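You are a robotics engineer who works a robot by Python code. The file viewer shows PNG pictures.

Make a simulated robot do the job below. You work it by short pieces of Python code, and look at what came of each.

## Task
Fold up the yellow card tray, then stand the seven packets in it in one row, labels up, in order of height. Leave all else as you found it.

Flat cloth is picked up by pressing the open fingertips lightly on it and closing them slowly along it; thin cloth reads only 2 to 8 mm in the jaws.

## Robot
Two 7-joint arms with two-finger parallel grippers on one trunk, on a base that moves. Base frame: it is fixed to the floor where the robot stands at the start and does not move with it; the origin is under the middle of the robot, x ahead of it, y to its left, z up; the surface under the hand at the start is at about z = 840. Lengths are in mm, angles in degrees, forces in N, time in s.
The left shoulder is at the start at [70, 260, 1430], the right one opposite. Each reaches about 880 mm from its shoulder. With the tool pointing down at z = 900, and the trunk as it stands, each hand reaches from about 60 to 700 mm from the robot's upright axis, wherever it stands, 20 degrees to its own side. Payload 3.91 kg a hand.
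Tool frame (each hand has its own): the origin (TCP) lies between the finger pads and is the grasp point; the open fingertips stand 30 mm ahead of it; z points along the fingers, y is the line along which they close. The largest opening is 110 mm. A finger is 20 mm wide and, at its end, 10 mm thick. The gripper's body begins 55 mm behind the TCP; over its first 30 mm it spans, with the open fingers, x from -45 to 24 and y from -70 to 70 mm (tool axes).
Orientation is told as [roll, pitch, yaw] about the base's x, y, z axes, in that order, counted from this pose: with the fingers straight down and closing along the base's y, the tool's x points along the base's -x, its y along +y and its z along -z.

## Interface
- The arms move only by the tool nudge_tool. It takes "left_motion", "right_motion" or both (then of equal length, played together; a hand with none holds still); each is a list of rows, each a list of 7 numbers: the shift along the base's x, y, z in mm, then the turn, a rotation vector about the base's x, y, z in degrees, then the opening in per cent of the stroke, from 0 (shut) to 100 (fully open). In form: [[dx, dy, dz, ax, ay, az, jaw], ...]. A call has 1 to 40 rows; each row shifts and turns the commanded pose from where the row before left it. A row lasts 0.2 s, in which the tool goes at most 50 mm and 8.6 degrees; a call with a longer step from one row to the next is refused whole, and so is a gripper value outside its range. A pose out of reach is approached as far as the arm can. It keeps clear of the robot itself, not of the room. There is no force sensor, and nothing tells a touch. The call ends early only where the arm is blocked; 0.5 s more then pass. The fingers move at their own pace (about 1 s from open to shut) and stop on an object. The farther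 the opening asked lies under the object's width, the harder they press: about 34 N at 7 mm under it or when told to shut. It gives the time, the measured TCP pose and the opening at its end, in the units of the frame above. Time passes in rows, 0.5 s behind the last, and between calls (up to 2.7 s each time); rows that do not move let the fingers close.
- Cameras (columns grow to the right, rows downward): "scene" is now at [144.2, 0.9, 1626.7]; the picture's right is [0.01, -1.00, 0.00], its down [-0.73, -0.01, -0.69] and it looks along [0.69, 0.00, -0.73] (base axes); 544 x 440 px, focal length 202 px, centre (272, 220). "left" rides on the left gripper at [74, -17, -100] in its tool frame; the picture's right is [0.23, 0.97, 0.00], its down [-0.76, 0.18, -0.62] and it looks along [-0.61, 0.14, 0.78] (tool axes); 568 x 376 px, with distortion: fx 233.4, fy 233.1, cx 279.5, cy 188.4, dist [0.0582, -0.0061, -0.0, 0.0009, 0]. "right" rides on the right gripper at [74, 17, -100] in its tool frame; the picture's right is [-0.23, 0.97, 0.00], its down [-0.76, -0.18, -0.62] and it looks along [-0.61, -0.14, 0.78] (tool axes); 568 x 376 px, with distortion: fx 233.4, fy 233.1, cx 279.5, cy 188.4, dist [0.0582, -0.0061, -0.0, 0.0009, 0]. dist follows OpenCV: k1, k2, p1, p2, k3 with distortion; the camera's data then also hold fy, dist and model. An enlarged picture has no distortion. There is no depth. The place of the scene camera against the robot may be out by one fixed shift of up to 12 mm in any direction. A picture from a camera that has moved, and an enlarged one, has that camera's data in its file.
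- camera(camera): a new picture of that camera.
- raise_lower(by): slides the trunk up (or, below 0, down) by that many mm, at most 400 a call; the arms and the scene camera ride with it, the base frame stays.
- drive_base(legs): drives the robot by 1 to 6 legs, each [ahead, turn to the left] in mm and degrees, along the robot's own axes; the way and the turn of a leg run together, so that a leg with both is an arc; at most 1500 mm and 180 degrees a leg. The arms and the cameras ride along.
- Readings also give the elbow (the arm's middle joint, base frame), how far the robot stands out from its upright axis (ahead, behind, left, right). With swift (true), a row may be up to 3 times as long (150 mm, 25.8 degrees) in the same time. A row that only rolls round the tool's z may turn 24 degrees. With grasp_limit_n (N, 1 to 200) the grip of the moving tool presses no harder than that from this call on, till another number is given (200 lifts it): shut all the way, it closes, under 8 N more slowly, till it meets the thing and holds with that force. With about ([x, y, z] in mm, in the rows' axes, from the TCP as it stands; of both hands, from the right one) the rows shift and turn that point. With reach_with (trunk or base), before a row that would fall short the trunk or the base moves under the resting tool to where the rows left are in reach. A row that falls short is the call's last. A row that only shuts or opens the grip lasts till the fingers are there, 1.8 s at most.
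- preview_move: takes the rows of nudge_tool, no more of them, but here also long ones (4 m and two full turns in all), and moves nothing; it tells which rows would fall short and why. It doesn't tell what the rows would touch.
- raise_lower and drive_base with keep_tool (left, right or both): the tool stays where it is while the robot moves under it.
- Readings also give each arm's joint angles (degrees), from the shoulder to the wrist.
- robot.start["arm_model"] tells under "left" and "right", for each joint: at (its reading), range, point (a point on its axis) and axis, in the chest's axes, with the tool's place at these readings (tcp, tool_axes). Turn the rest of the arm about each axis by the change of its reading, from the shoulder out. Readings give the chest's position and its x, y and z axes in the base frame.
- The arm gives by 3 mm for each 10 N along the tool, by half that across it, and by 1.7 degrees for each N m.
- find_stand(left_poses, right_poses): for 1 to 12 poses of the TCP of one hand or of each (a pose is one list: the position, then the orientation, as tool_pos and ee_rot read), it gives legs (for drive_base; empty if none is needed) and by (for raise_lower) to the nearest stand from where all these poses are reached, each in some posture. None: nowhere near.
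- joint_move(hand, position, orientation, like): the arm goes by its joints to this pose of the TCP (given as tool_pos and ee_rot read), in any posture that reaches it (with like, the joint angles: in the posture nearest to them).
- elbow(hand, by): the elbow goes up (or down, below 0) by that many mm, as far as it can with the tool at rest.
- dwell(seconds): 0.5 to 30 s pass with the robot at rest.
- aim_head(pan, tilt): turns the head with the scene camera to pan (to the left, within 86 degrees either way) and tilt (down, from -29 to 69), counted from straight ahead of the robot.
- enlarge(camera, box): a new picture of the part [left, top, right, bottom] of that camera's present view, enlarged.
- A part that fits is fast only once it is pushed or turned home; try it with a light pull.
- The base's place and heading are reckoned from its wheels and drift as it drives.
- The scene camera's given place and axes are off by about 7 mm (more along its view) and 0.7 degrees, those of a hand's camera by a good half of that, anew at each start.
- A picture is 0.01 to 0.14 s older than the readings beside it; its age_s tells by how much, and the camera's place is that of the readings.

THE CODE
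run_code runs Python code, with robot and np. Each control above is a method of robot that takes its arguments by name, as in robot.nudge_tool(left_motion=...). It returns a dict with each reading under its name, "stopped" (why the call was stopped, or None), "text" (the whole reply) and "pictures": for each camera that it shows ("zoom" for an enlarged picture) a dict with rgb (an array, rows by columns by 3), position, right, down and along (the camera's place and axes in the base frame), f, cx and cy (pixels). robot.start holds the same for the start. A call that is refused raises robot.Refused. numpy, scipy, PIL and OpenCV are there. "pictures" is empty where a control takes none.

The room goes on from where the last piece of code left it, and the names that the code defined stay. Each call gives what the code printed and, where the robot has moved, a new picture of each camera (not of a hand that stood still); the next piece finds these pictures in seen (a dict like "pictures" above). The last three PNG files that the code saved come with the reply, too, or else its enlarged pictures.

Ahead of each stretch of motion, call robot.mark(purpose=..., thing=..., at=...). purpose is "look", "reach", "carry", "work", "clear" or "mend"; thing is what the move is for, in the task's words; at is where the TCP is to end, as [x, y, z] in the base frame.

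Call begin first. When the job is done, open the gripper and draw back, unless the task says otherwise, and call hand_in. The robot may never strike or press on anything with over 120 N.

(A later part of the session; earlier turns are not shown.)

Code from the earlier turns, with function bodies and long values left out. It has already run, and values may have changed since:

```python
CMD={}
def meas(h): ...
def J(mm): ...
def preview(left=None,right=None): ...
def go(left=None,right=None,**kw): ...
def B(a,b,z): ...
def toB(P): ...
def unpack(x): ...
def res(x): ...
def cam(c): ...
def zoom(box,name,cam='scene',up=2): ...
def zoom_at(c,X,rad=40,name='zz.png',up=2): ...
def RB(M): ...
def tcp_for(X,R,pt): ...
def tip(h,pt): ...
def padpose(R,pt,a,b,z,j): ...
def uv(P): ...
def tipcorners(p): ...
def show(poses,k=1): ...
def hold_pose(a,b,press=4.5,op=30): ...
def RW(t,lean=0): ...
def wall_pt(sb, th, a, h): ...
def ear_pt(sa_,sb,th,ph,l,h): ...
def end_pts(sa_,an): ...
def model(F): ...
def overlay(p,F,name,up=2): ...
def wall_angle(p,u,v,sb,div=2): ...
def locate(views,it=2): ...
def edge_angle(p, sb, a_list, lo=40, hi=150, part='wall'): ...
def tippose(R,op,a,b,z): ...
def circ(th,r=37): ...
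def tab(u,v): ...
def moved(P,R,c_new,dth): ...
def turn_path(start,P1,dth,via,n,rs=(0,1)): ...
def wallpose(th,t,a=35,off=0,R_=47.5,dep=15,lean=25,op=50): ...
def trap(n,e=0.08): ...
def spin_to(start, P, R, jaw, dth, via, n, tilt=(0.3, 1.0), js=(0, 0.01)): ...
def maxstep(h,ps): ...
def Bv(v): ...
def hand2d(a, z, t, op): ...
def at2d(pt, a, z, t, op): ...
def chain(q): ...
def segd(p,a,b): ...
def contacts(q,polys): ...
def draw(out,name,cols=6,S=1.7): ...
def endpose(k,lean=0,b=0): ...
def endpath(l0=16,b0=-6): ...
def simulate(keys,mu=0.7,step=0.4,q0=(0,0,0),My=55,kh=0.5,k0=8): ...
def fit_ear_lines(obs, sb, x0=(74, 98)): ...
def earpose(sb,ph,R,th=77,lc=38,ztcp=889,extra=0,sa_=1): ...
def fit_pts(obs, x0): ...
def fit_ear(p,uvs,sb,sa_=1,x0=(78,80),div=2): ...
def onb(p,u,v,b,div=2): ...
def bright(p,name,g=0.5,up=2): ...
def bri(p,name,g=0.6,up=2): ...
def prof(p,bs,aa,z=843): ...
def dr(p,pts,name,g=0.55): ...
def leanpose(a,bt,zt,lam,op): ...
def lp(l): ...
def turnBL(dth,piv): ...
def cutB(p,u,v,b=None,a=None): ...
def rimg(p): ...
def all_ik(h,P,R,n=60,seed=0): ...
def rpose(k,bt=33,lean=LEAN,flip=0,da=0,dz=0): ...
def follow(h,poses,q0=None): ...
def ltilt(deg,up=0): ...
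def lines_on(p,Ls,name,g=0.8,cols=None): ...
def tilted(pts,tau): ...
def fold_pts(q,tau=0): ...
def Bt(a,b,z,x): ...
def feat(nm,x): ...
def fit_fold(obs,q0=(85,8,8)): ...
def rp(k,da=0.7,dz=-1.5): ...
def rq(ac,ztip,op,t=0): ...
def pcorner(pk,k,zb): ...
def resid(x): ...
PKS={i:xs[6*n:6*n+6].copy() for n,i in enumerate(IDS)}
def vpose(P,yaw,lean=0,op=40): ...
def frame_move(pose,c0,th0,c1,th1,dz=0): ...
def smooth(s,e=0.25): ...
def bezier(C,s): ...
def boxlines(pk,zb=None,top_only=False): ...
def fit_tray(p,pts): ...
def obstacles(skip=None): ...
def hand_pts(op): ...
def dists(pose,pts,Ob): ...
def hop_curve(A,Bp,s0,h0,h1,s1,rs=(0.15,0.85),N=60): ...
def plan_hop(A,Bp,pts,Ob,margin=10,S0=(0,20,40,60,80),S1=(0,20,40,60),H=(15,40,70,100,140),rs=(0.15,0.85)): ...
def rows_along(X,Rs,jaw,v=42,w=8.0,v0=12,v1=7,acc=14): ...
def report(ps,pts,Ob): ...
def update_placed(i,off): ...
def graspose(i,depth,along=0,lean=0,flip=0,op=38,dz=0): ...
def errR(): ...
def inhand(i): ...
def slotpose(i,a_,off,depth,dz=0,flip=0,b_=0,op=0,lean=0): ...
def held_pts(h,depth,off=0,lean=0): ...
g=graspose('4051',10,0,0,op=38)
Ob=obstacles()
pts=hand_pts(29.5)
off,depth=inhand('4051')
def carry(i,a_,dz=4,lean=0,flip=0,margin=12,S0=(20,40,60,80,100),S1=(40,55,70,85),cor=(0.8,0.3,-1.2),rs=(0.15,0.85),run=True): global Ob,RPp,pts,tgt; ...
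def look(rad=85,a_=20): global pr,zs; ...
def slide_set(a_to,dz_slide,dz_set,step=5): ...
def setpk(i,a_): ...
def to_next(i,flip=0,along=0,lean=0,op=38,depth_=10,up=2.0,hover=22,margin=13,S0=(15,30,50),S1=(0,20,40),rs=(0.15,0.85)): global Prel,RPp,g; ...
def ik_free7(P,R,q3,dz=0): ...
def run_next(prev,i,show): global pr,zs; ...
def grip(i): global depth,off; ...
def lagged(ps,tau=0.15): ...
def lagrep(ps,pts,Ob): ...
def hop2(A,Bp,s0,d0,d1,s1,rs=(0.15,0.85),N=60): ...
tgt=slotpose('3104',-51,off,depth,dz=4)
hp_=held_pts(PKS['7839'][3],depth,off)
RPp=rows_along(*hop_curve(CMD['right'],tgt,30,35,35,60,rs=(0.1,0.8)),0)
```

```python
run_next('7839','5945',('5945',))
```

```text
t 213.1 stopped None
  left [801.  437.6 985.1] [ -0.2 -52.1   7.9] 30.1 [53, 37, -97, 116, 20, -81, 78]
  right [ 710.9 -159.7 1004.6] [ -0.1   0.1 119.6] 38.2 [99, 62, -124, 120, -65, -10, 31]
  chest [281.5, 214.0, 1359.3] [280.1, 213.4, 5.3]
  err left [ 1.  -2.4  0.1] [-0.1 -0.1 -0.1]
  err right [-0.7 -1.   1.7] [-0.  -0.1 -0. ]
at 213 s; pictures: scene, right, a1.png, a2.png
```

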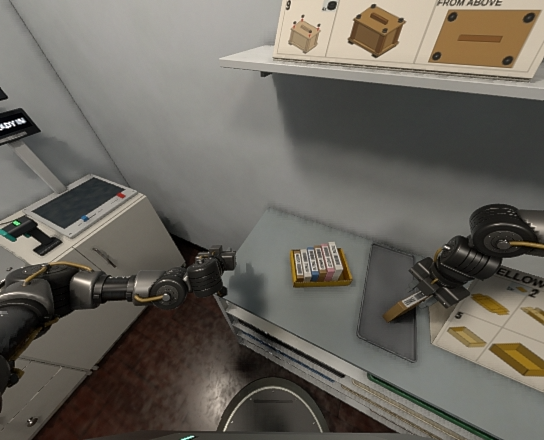

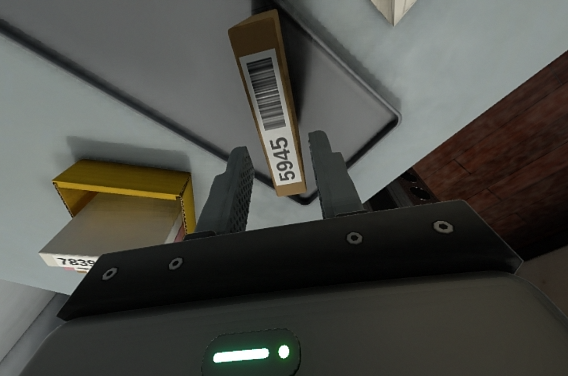

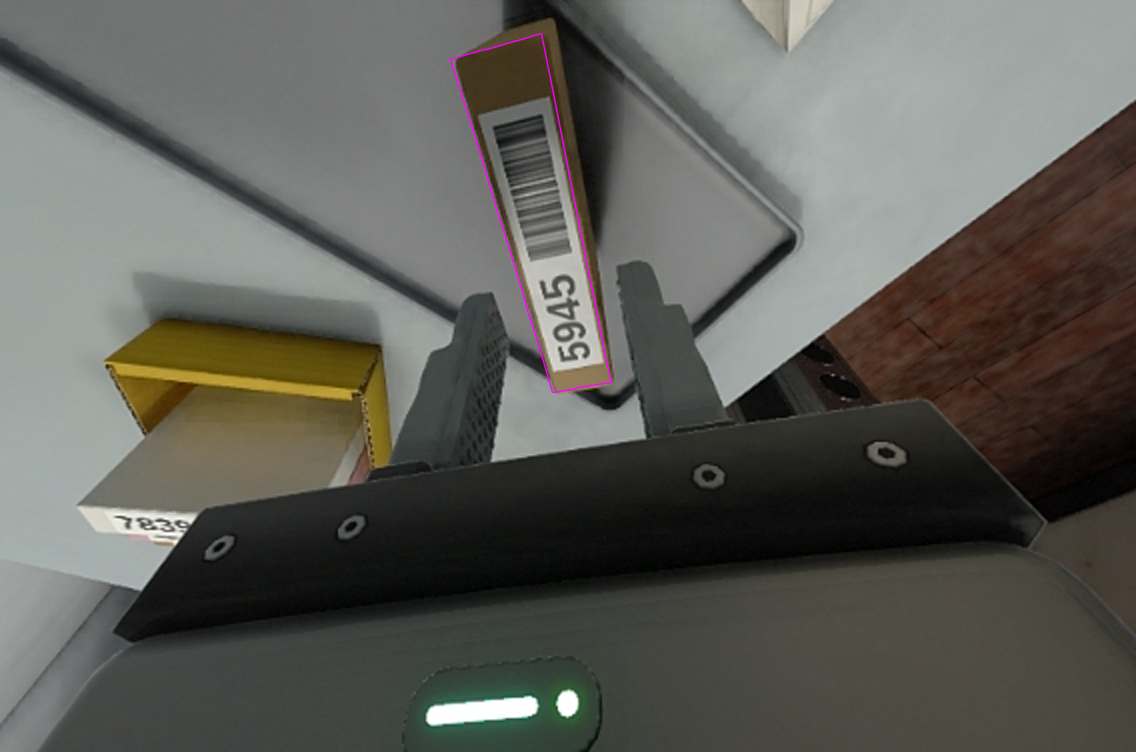

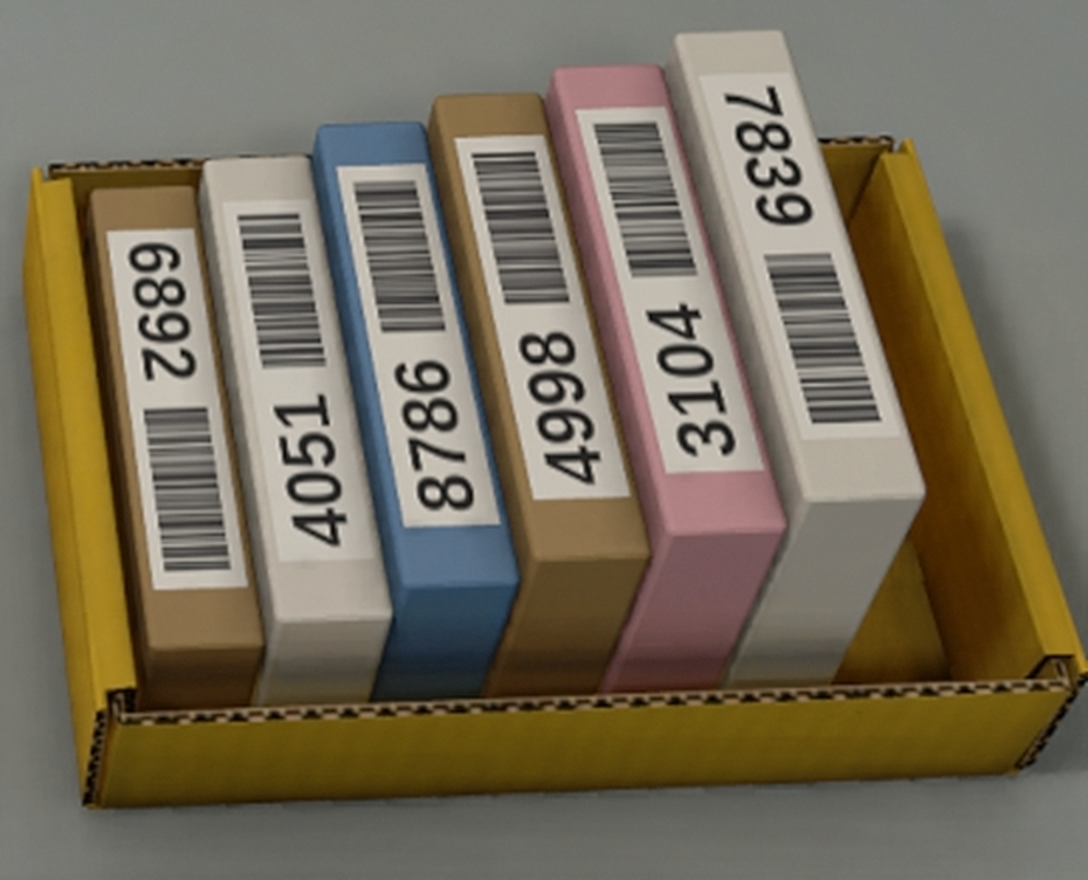

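```python
robot.mark(purpose='reach',thing='packet 5945',at=[float(x_) for x_ in g[0]])
grip('5945')
print(meas('right'))
r_=carry('5945', -75, flip=1, margin=15, S0=(30,45,60,80,100), S1=(70,85,100,115), rs=(0.1,0.75), cor=(0.8,0.6,-1.4))
print(r_)
lagrep(RPp, held_pts(PKS['5945'][3],depth,off), Ob)
lagrep(RPp, hand_pts(24.2), Ob)
for p in RPp: print(p[0].round(1), toB(p[0]).round(1), round(np.degrees(np.arctan2(-p[1][1,0],-p[1][0,0])),1))
pr=cam('right'); bri(pr,'a1.png',0.8)
```

```text
t 215.1 stopped None
  left [801.  437.6 985. ] [ -0.2 -52.1   7.9] 30.1 [53, 37, -97, 116, 18, -81, 79]
  right [ 711.4 -158.   981.2] [ -0.3   0.1 119.7] 24.2 [93, 62, -121, 118, -64, -12, 29]
  chest [281.7, 214.4, 1360.0] [280.1, 213.4, 5.3]
  err left [ 1.  -2.4  0. ] [-0.1 -0.1 -0.1]
  err right [-0.6 -0.   1.5] [ 0.1 -0.3  0.1]
off,depth 10.6 9.7
(array([ 711.4, -158. ,  981.2]), array([[ 0.49545791, -0.86861508,  0.00541285],
       [-0.86863019, -0.49545981,  0.00107818],
       [ 0.00174533, -0.00523596, -0.99998477]]))
(np.float64(360.8781516383105), 30, 40, 40, 70)
rows 15 max step (np.float64(32.6), np.float64(7.96)) top tip z 1040 {'7839': np.float64(4.9), 'wN': np.float64(8.4), 'wF': np.float64(6.6), 'wR': np.float64(7.9), 'sign': np.float64(12.4)}
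15 rows: every row is in reach
{'stopped': None, 'text': 'every row is in reach', 'every row is in reach': '', 'pictures': {}}
  lagged {'7839': np.float64(6.6), 'wN': np.float64(6.0), 'wF': np.float64(6.6), 'wR': np.float64(5.3)}
  lagged {'7839': np.float64(5.0), 'sign': np.float64(12.4)}
[ 712.  -158.   995.1] [-228.7 -171.   995.1] 119.6
[ 716.1 -152.9 1022. ] [-224.1 -166.3 1022. ] 119.9
[ 723.4 -143.6 1030.8] [-216.  -157.8 1030.8] 127.6
[ 733.9 -130.3 1039.4] [-204.3 -145.5 1039.4] 135.6
[ 746.8 -114.  1047.4] [-189.9 -130.5 1047.4] 143.5
[ 761.4  -95.6 1054.5] [-173.7 -113.5 1054.5] 151.5
[ 776.8  -76.1 1060.6] [-156.5  -95.5 1060.6] 159.4
[ 792.5  -56.3 1065.3] [-139.   -77.3 1065.3] 167.4
[ 807.7  -37.1 1068.5] [-122.2  -59.6 1068.5] 175.3
[ 821.6  -19.6 1070. ] [-106.7  -43.4 1070. ] -176.7
[ 840.3    4.2 1067.7] [ -85.8  -21.5 1067.7] -172.1
[ 850.5   17.  1039.5] [ -74.5   -9.7 1039.5] -172.1
[ 850.5   17.  1011.4] [ -74.5   -9.7 1011.4] -172.1
[850.5  17.  993.1] [-74.5  -9.7 993.1] -172.1
[850.5  17.  984.4] [-74.5  -9.7 984.4] -172.1
at 215 s; pictures: scene, right, a1.png
```

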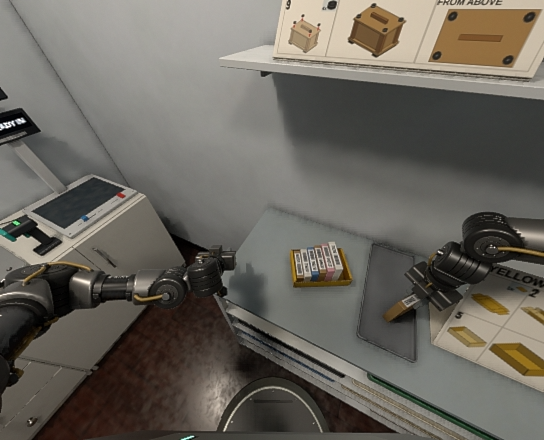

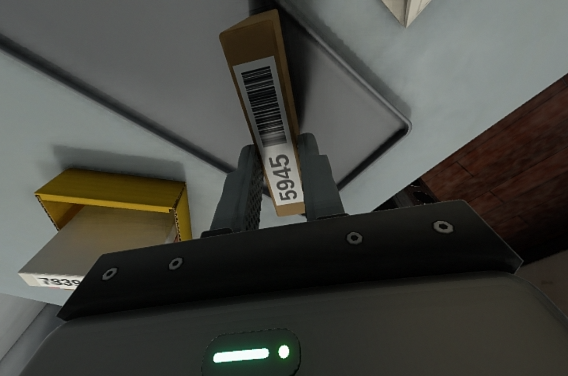

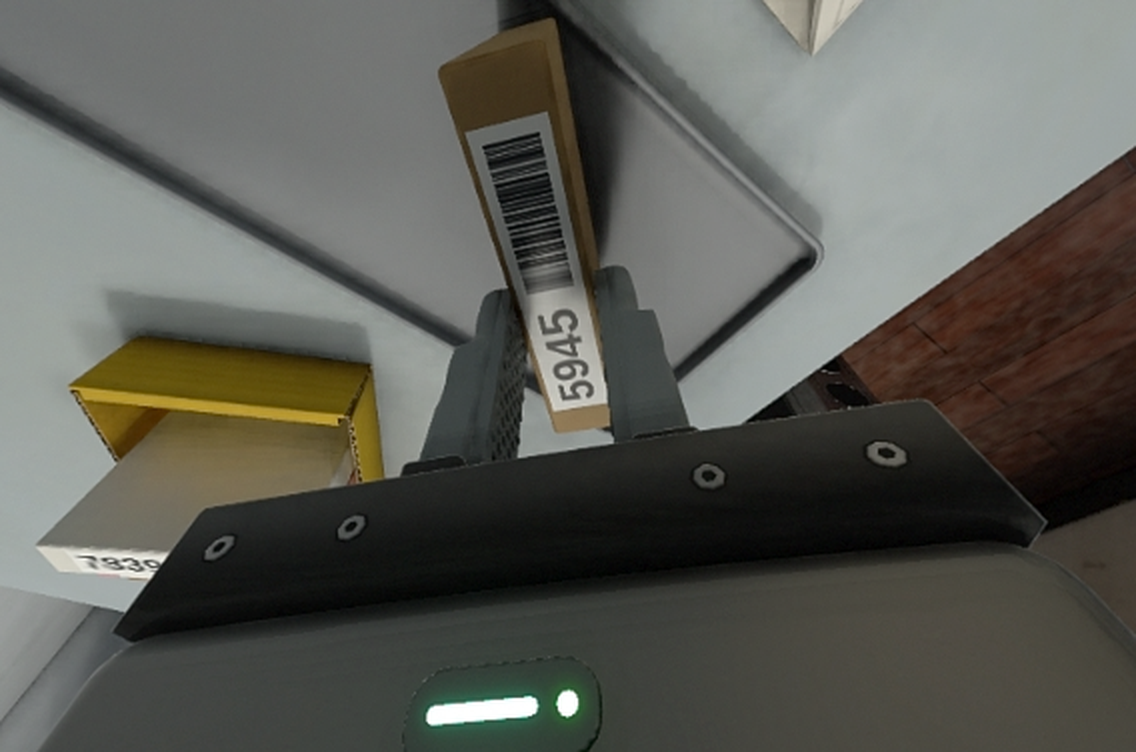

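```python
for s0,h0,h1,s1 in [(30,50,40,85),(35,50,35,85),(30,60,40,80)]:
    Q=rows_along(*hop_curve(CMD['right'],tgt,s0,h0,h1,s1,rs=(0.1,0.75)),0)
    print((s0,h0,h1,s1)); report(Q,pts,Ob); lagrep(Q, held_pts(PKS['5945'][3],depth,off), Ob); lagrep(Q, hand_pts(24.2), Ob)
    print([tuple(toB(p[0]).round(0)) for p in Q[-7:]])
print(Ob.keys())
```

```text
(30, 50, 40, 85)
rows 16 max step (np.float64(37.7), np.float64(7.66)) top tip z 1054 {'7839': np.float64(4.9), 'wN': np.float64(8.4), 'wF': np.float64(6.6), 'wR': np.float64(7.9), 'sign': np.float64(12.4)}
  lagged {'7839': np.float64(6.6), 'wN': np.float64(7.3), 'wF': np.float64(6.6), 'wR': np.float64(6.8)}
  lagged {'7839': np.float64(5.0), 'sign': np.float64(12.4)}
[(np.float64(-113.0), np.float64(-50.0), np.float64(1083.0)), (np.float64(-99.0), np.float64(-35.0), np.float64(1084.0)), (np.float64(-75.0), np.float64(-10.0), np.float64(1071.0)), (np.float64(-75.0), np.float64(-10.0), np.float64(1036.0)), (np.float64(-75.0), np.float64(-10.0), np.float64(1010.0)), (np.float64(-75.0), np.float64(-10.0), np.float64(993.0)), (np.float64(-75.0), np.float64(-10.0), np.float64(984.0))]
(35, 50, 35, 85)
rows 16 max step (np.float64(37.8), np.float64(7.71)) top tip z 1053 {'7839': np.float64(4.9), 'wN': np.float64(8.4), 'wF': np.float64(6.6), 'wR': np.float64(7.9), 'sign': np.float64(12.4)}
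  lagged {'7839': np.float64(6.6), 'wN': np.float64(7.2), 'wF': np.float64(6.6), 'wR': np.float64(6.7)}
  lagged {'7839': np.float64(5.0), 'sign': np.float64(12.4)}
[(np.float64(-114.0), np.float64(-51.0), np.float64(1082.0)), (np.float64(-100.0), np.float64(-36.0), np.float64(1083.0)), (np.float64(-75.0), np.float64(-10.0), np.float64(1072.0)), (np.float64(-75.0), np.float64(-10.0), np.float64(1036.0)), (np.float64(-75.0), np.float64(-10.0), np.float64(1010.0)), (np.float64(-75.0), np.float64(-10.0), np.float64(993.0)), (np.float64(-75.0), np.float64(-10.0), np.float64(984.0))]
(30, 60, 40, 80)
rows 16 max step (np.float64(37.3), np.float64(7.64)) top tip z 1051 {'7839': np.float64(4.9), 'wN': np.float64(8.4), 'wF': np.float64(6.6), 'wR': np.float64(7.9), 'sign': np.float64(12.4)}
  lagged {'7839': np.float64(6.6), 'wN': np.float64(7.1), 'wF': np.float64(6.6), 'wR': np.float64(6.6)}
  lagged {'7839': np.float64(5.0), 'sign': np.float64(12.4)}
[(np.float64(-114.0), np.float64(-51.0), np.float64(1081.0)), (np.float64(-100.0), np.float64(-37.0), np.float64(1081.0)), (np.float64(-76.0), np.float64(-11.0), np.float64(1070.0)), (np.float64(-75.0), np.float64(-10.0), np.float64(1036.0)), (np.float64(-75.0), np.float64(-10.0), np.float64(1010.0)), (np.float64(-75.0), np.float64(-10.0), np.float64(993.0)), (np.float64(-75.0), np.float64(-10.0), np.float64(984.0))]
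dict_keys(['7839', '6892', '4998', '4051', '8786', '3104', 'wN', 'wF', 'wL', 'wR', 'wall', 'sign', 'sign2', 'rimL'])
at 215 s; pictures: none, as the robot has not moved
```

```python
RPp=rows_along(*hop_curve(CMD['right'],tgt,30,50,40,85,rs=(0.1,0.75)),0)
print(preview(right=RPp)['text'])
robot.mark(purpose='carry',thing='packet 5945',at=[float(x_) for x_ in tgt[0]])
r=go(right=RPp)
look(90,-40)
```

```text
16 rows: every row is in reach
every row is in reach
t 218.8 stopped None
  left [800.9 437.3 985.2] [ -0.1 -52.1   7.9] 30.1 [53, 37, -96, 116, 18, -81, 79]
  right [850.8  17.4 986.1] [  -0.1    0.2 -172.2] 24.1 [93, 28, -120, 90, -62, 2, -30]
  chest [280.4, 213.9, 1357.5] [280.1, 213.4, 5.3]
  err left [ 0.9 -2.7  0.2] [-0.  -0.1 -0. ]
  err right [0.3 0.4 1.7] [ 0.1 -0.2 -0.1]
tip [-74.1  -9.3 956.1]
at 219 s; pictures: scene, right, a1.png, a2.png
```

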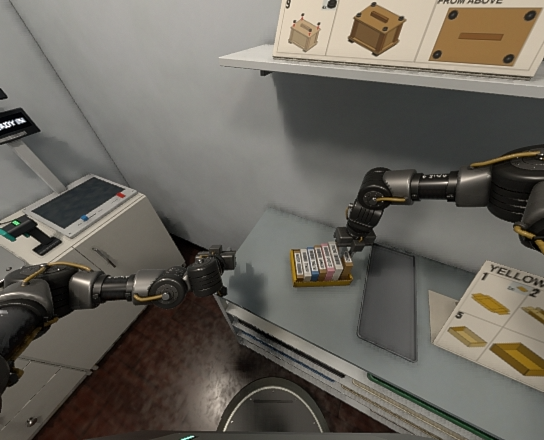

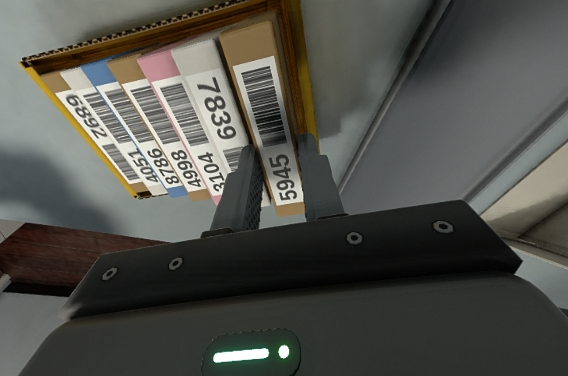

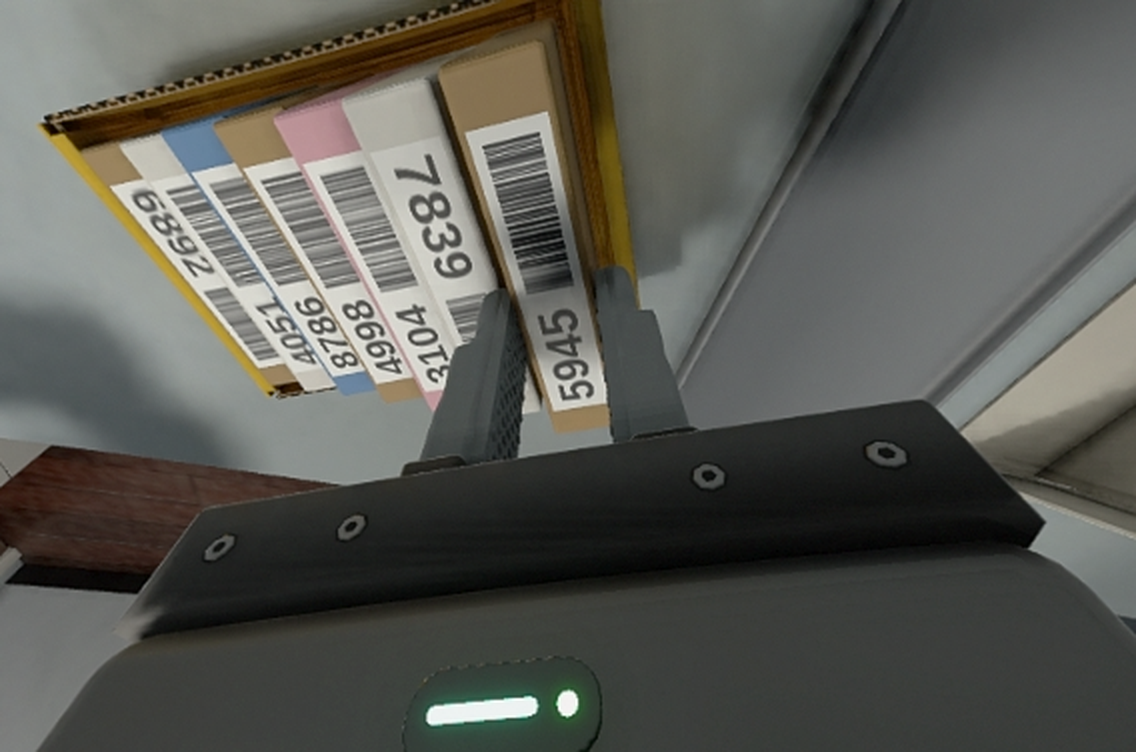

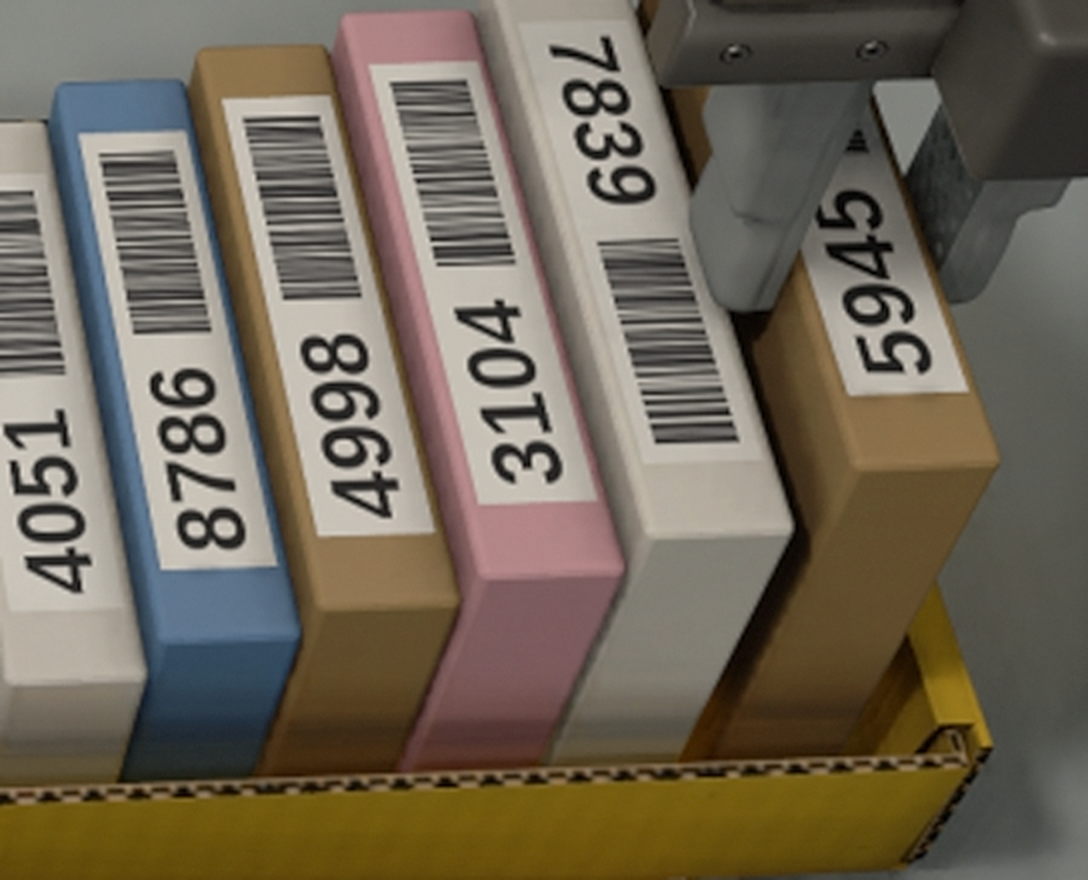

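```python
S=slide_set(-68.6,0.5,5.3)
robot.mark(purpose='carry',thing='packet 5945',at=[float(x_) for x_ in S[-1][0]])
r=go(right=S)
look(90,-40)
```

```text
t 220.1 stopped None
  left [800.9 437.7 985.1] [ -0.2 -52.1   7.9] 30.1 [53, 37, -96, 116, 18, -81, 79]
  right [850.7  21.6 982.5] [   0.     0.2 -172.2] 24.1 [92, 27, -119, 90, -62, 2, -30]
  chest [280.4, 214.4, 1357.6] [280.1, 213.4, 5.3]
  err left [ 0.9 -2.3  0.1] [-0.1 -0.1 -0.1]
  err right [ 1.  -0.8  3.4] [ 0.  -0.2 -0.1]
tip [-69.9  -8.8 952.5]
at 220 s; pictures: scene, right, a1.png, a2.png
```

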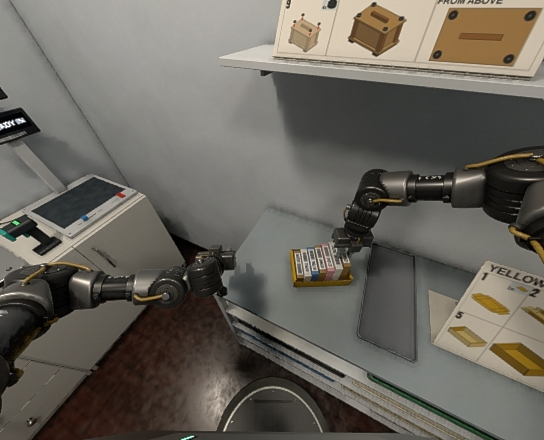

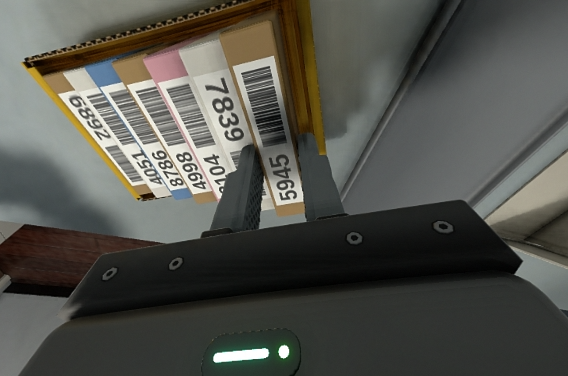

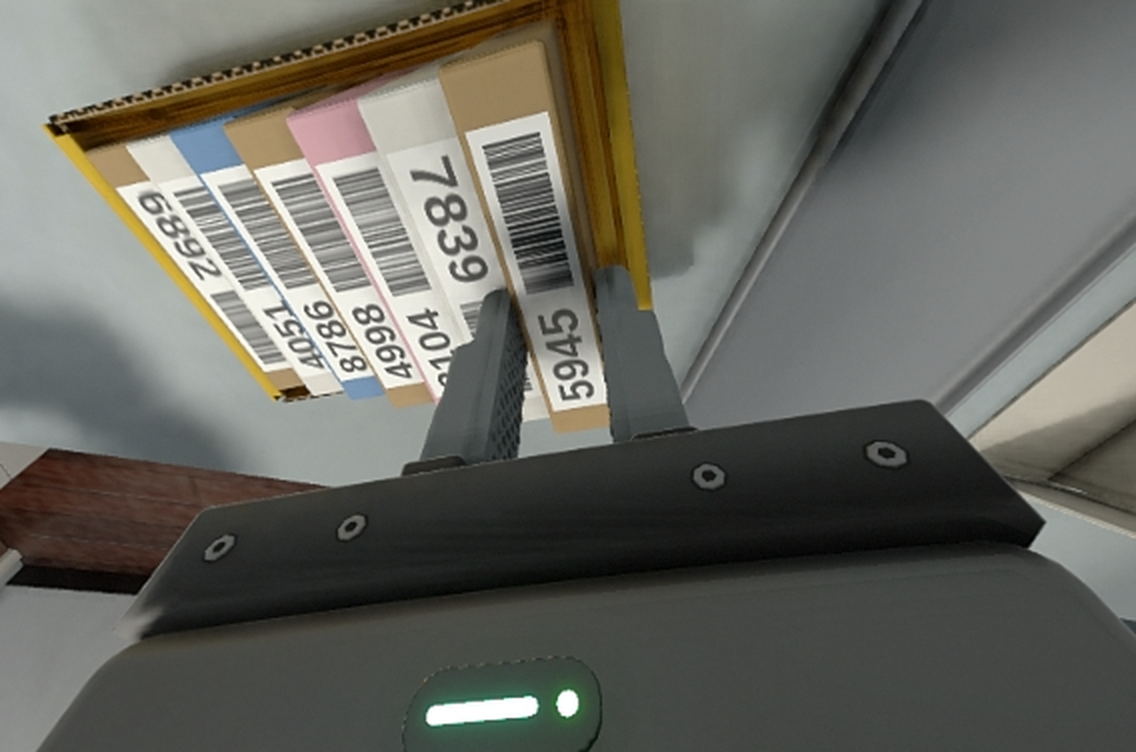

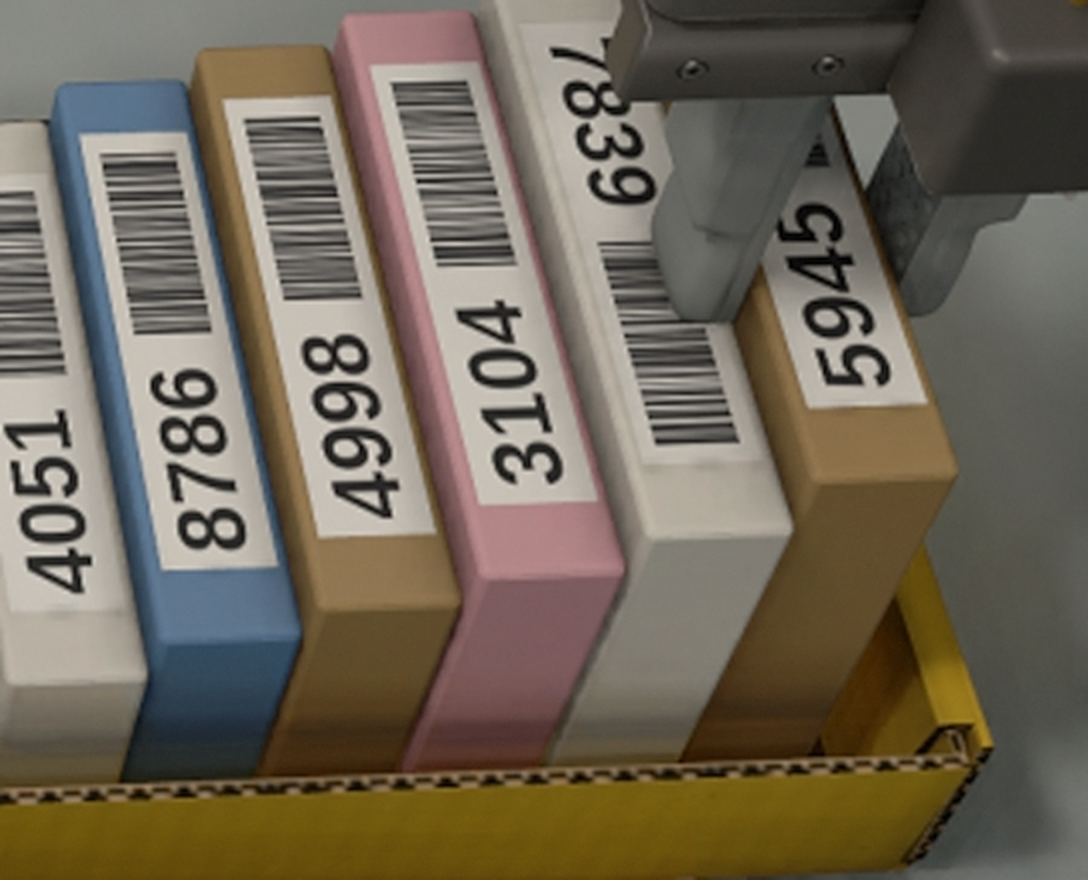

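```python
update_placed('5945',off)
P,R,j=CMD['right']
rel=[[P+[0,0,1.4],R,0],[P+[0,0,1.4],R,J(31)]]
A=[P+[0,0,4],R,J(31)]
end=B(-160,-140,1085)
X=[A[0]+np.array([0,0,25.])*t_ for t_ in np.linspace(0,1,6)[:-1]]
for t_ in np.linspace(0,1,50):
    X.append(bezier([A[0]+[0,0,25],A[0]+[0,0,75],(A[0]+end)/2*[1,1,0]+[0,0,1085],end],t_))
X=np.array(X); Rs=[R]*len(X)
Q=rows_along(X,Rs,lambda f: J(31) if f<0.2 else min(100,J(31)+(f-0.2)/0.6*(100-J(31))),v0=9,v1=12)
Ob=obstacles()
report(Q[2:],hand_pts(110),Ob); report(Q[:3],hand_pts(31),Ob)
for p in Q: print(toB(p[0]).round(1), round(p[2],1))
RPp=rel+Q
print(preview(right=RPp)['text'])
```

```text
5945 now at [-70.    1.9] yaw -180.1
rows 6 max step (np.float64(76.6), np.float64(0.0)) top tip z 1055 {}
rows 3 max step (np.float64(37.6), np.float64(0.0)) top tip z 1021 {'7839': np.float64(16.4), '5945': np.float64(5.4)}
[-69.   -9.7 995.9] 28.2
[ -70.2  -11.5 1021.7] 34.2
[ -83.4  -30.3 1051.4] 49.1
[-104.2  -60.  1069.9] 64.1
[-125.4  -90.4 1079.6] 79.1
[-142.1 -114.4 1083.6] 94.0
[-153.7 -131.  1084.8] 100
[-160. -140. 1085.] 100
10 rows: every row is in reach
every row is in reach
at 220 s; pictures: scene
```

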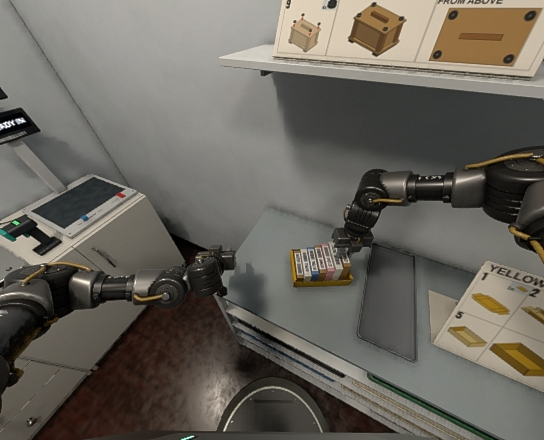

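```python
robot.mark(purpose='clear',thing='packet 5945',at=[float(x_) for x_ in RPp[-1][0]])
r=go(right=RPp)
zs=zoom_at('scene',B(0,0,895),125,'a2.png'); bri(zs,'a2.png',0.85)
pr=cam('right'); bri(pr,'a1.png',0.8)
```

```text
t 222.8 stopped None
  left [800.9 437.5 985.1] [ -0.2 -52.1   7.9] 30.1 [53, 37, -98, 116, 18, -81, 80]
  right [ 733.2  -85.5 1087.1] [  -0.2    0.1 -171.9] 109.3 [107, 52, -117, 125, -73, 1, -22]
  chest [280.2, 213.1, 1361.0] [280.1, 213.4, 5.3]
  err left [ 0.9 -2.5  0.1] [-0.1 -0.1 -0.1]
  err right [-0.1  0.2  2.1] [ 0.2 -0.1  0.2]
at 223 s; pictures: scene, right, a2.png, a1.png
```

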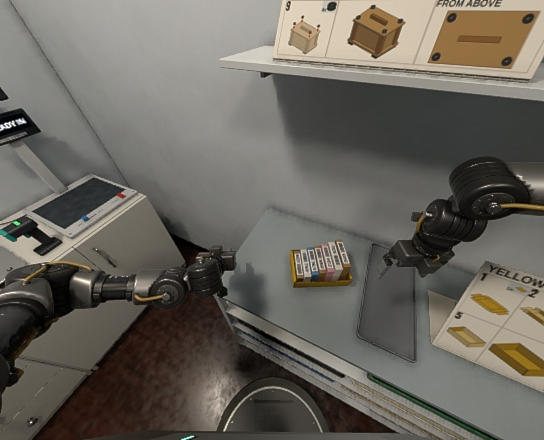

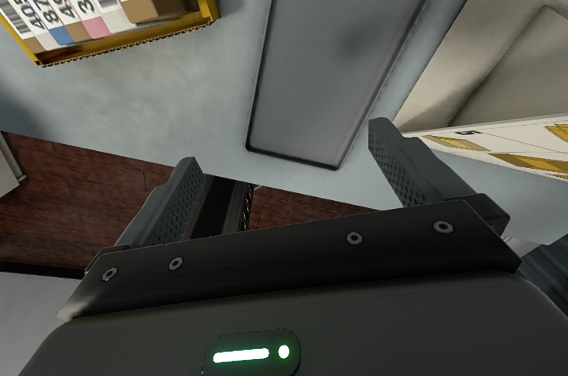

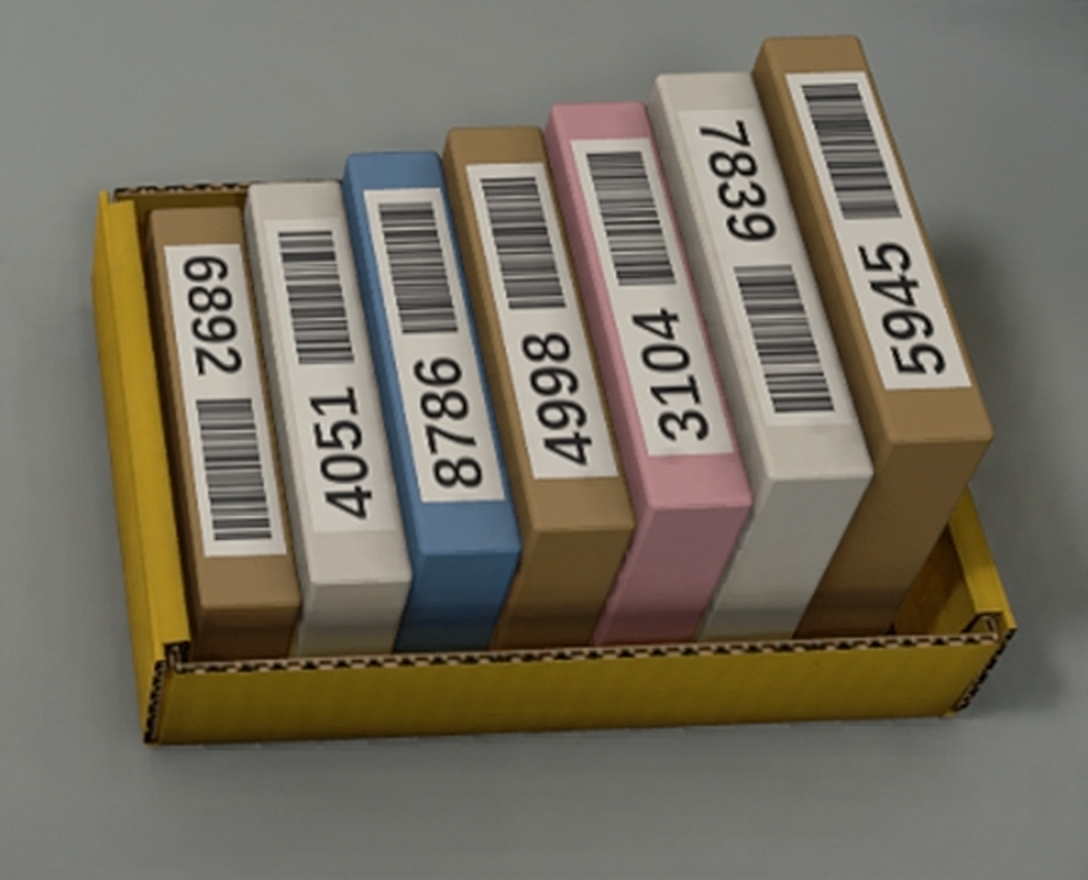

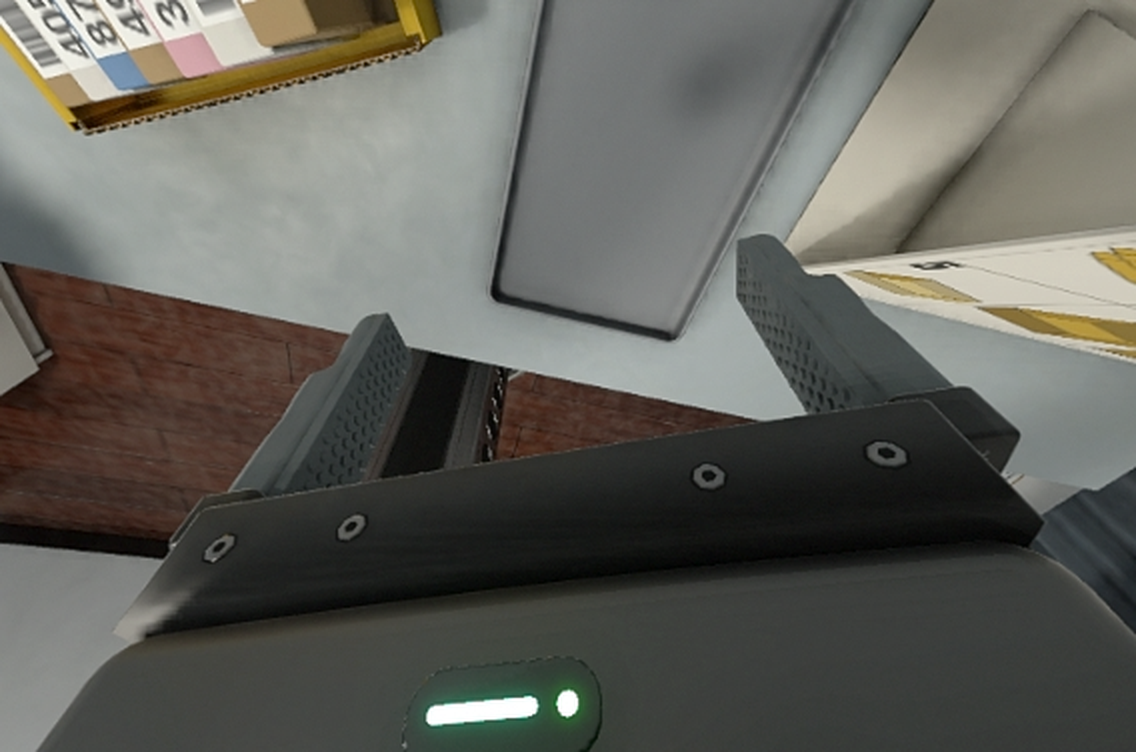

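```python
z1=zoom_at('scene',B(95,-10,875),85,'a1.png'); bri(z1,'a1.png',0.85)
z2=zoom_at('scene',B(-95,-10,875),85,'a2.png'); bri(z2,'a2.png',0.85)
z3=robot.enlarge(camera='scene',box=[200,170,544,440])['pictures']['zoom']; bri(z3,'a3.png',0.9)
```

```text
at 223 s; pictures: a1.png, a2.png, a3.png
```

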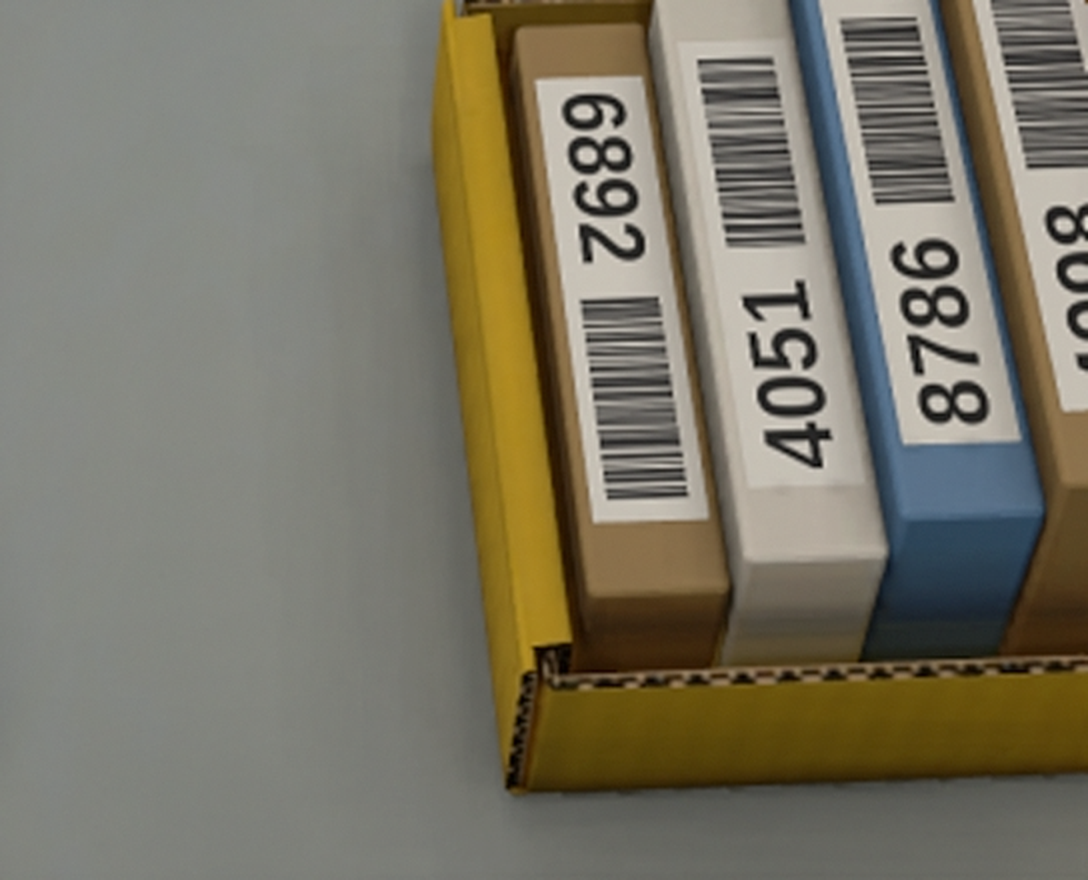

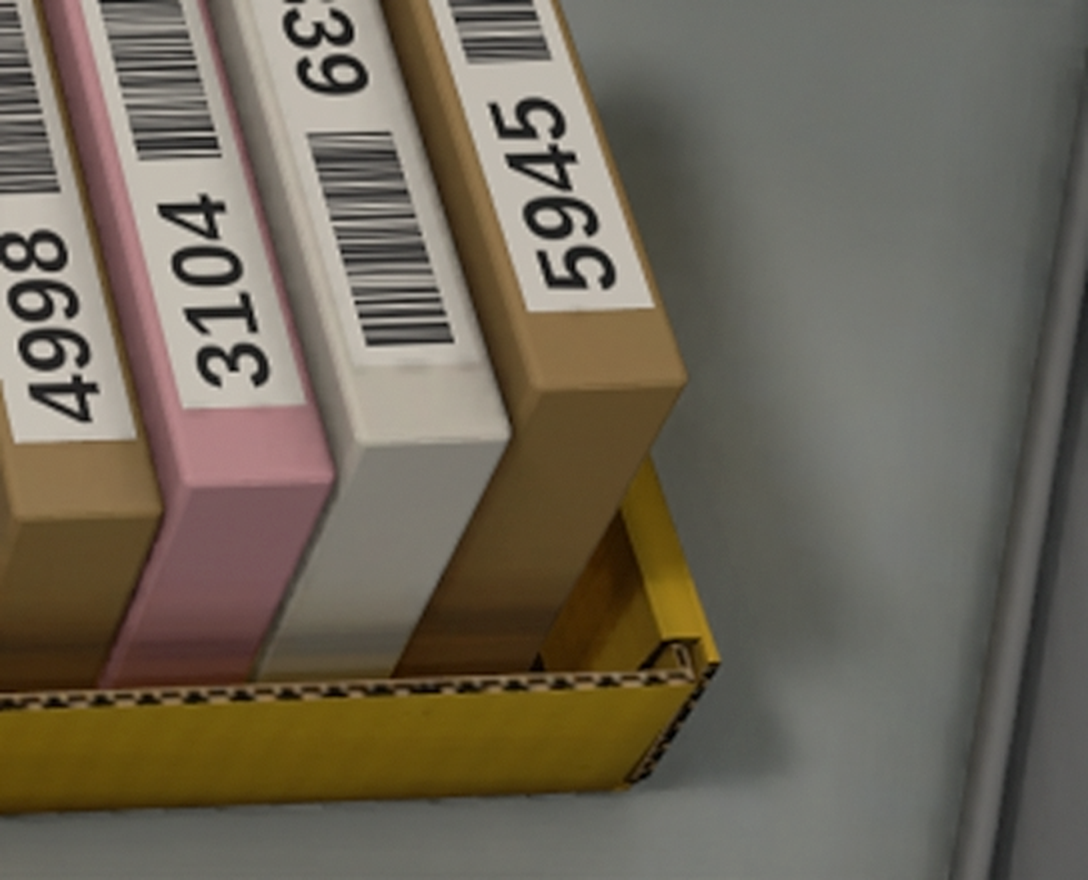

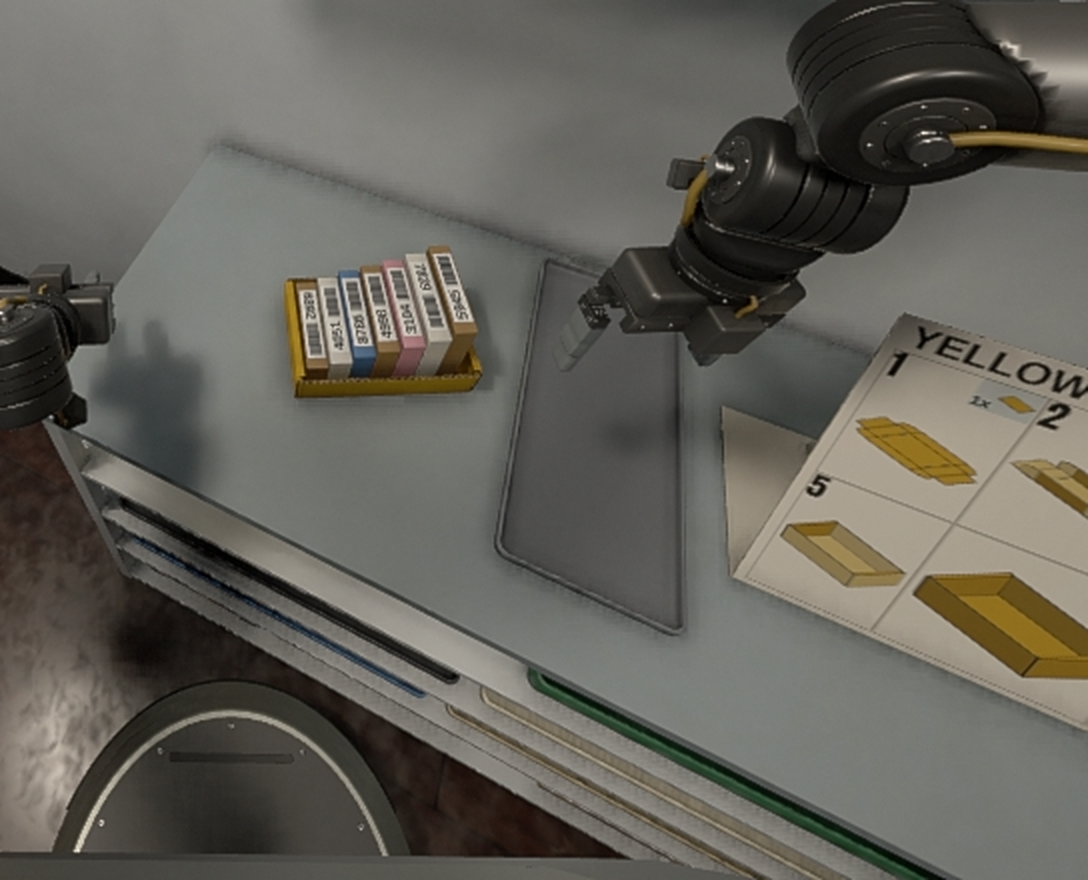

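Request:
hand_in()

```text
Handed in.
```

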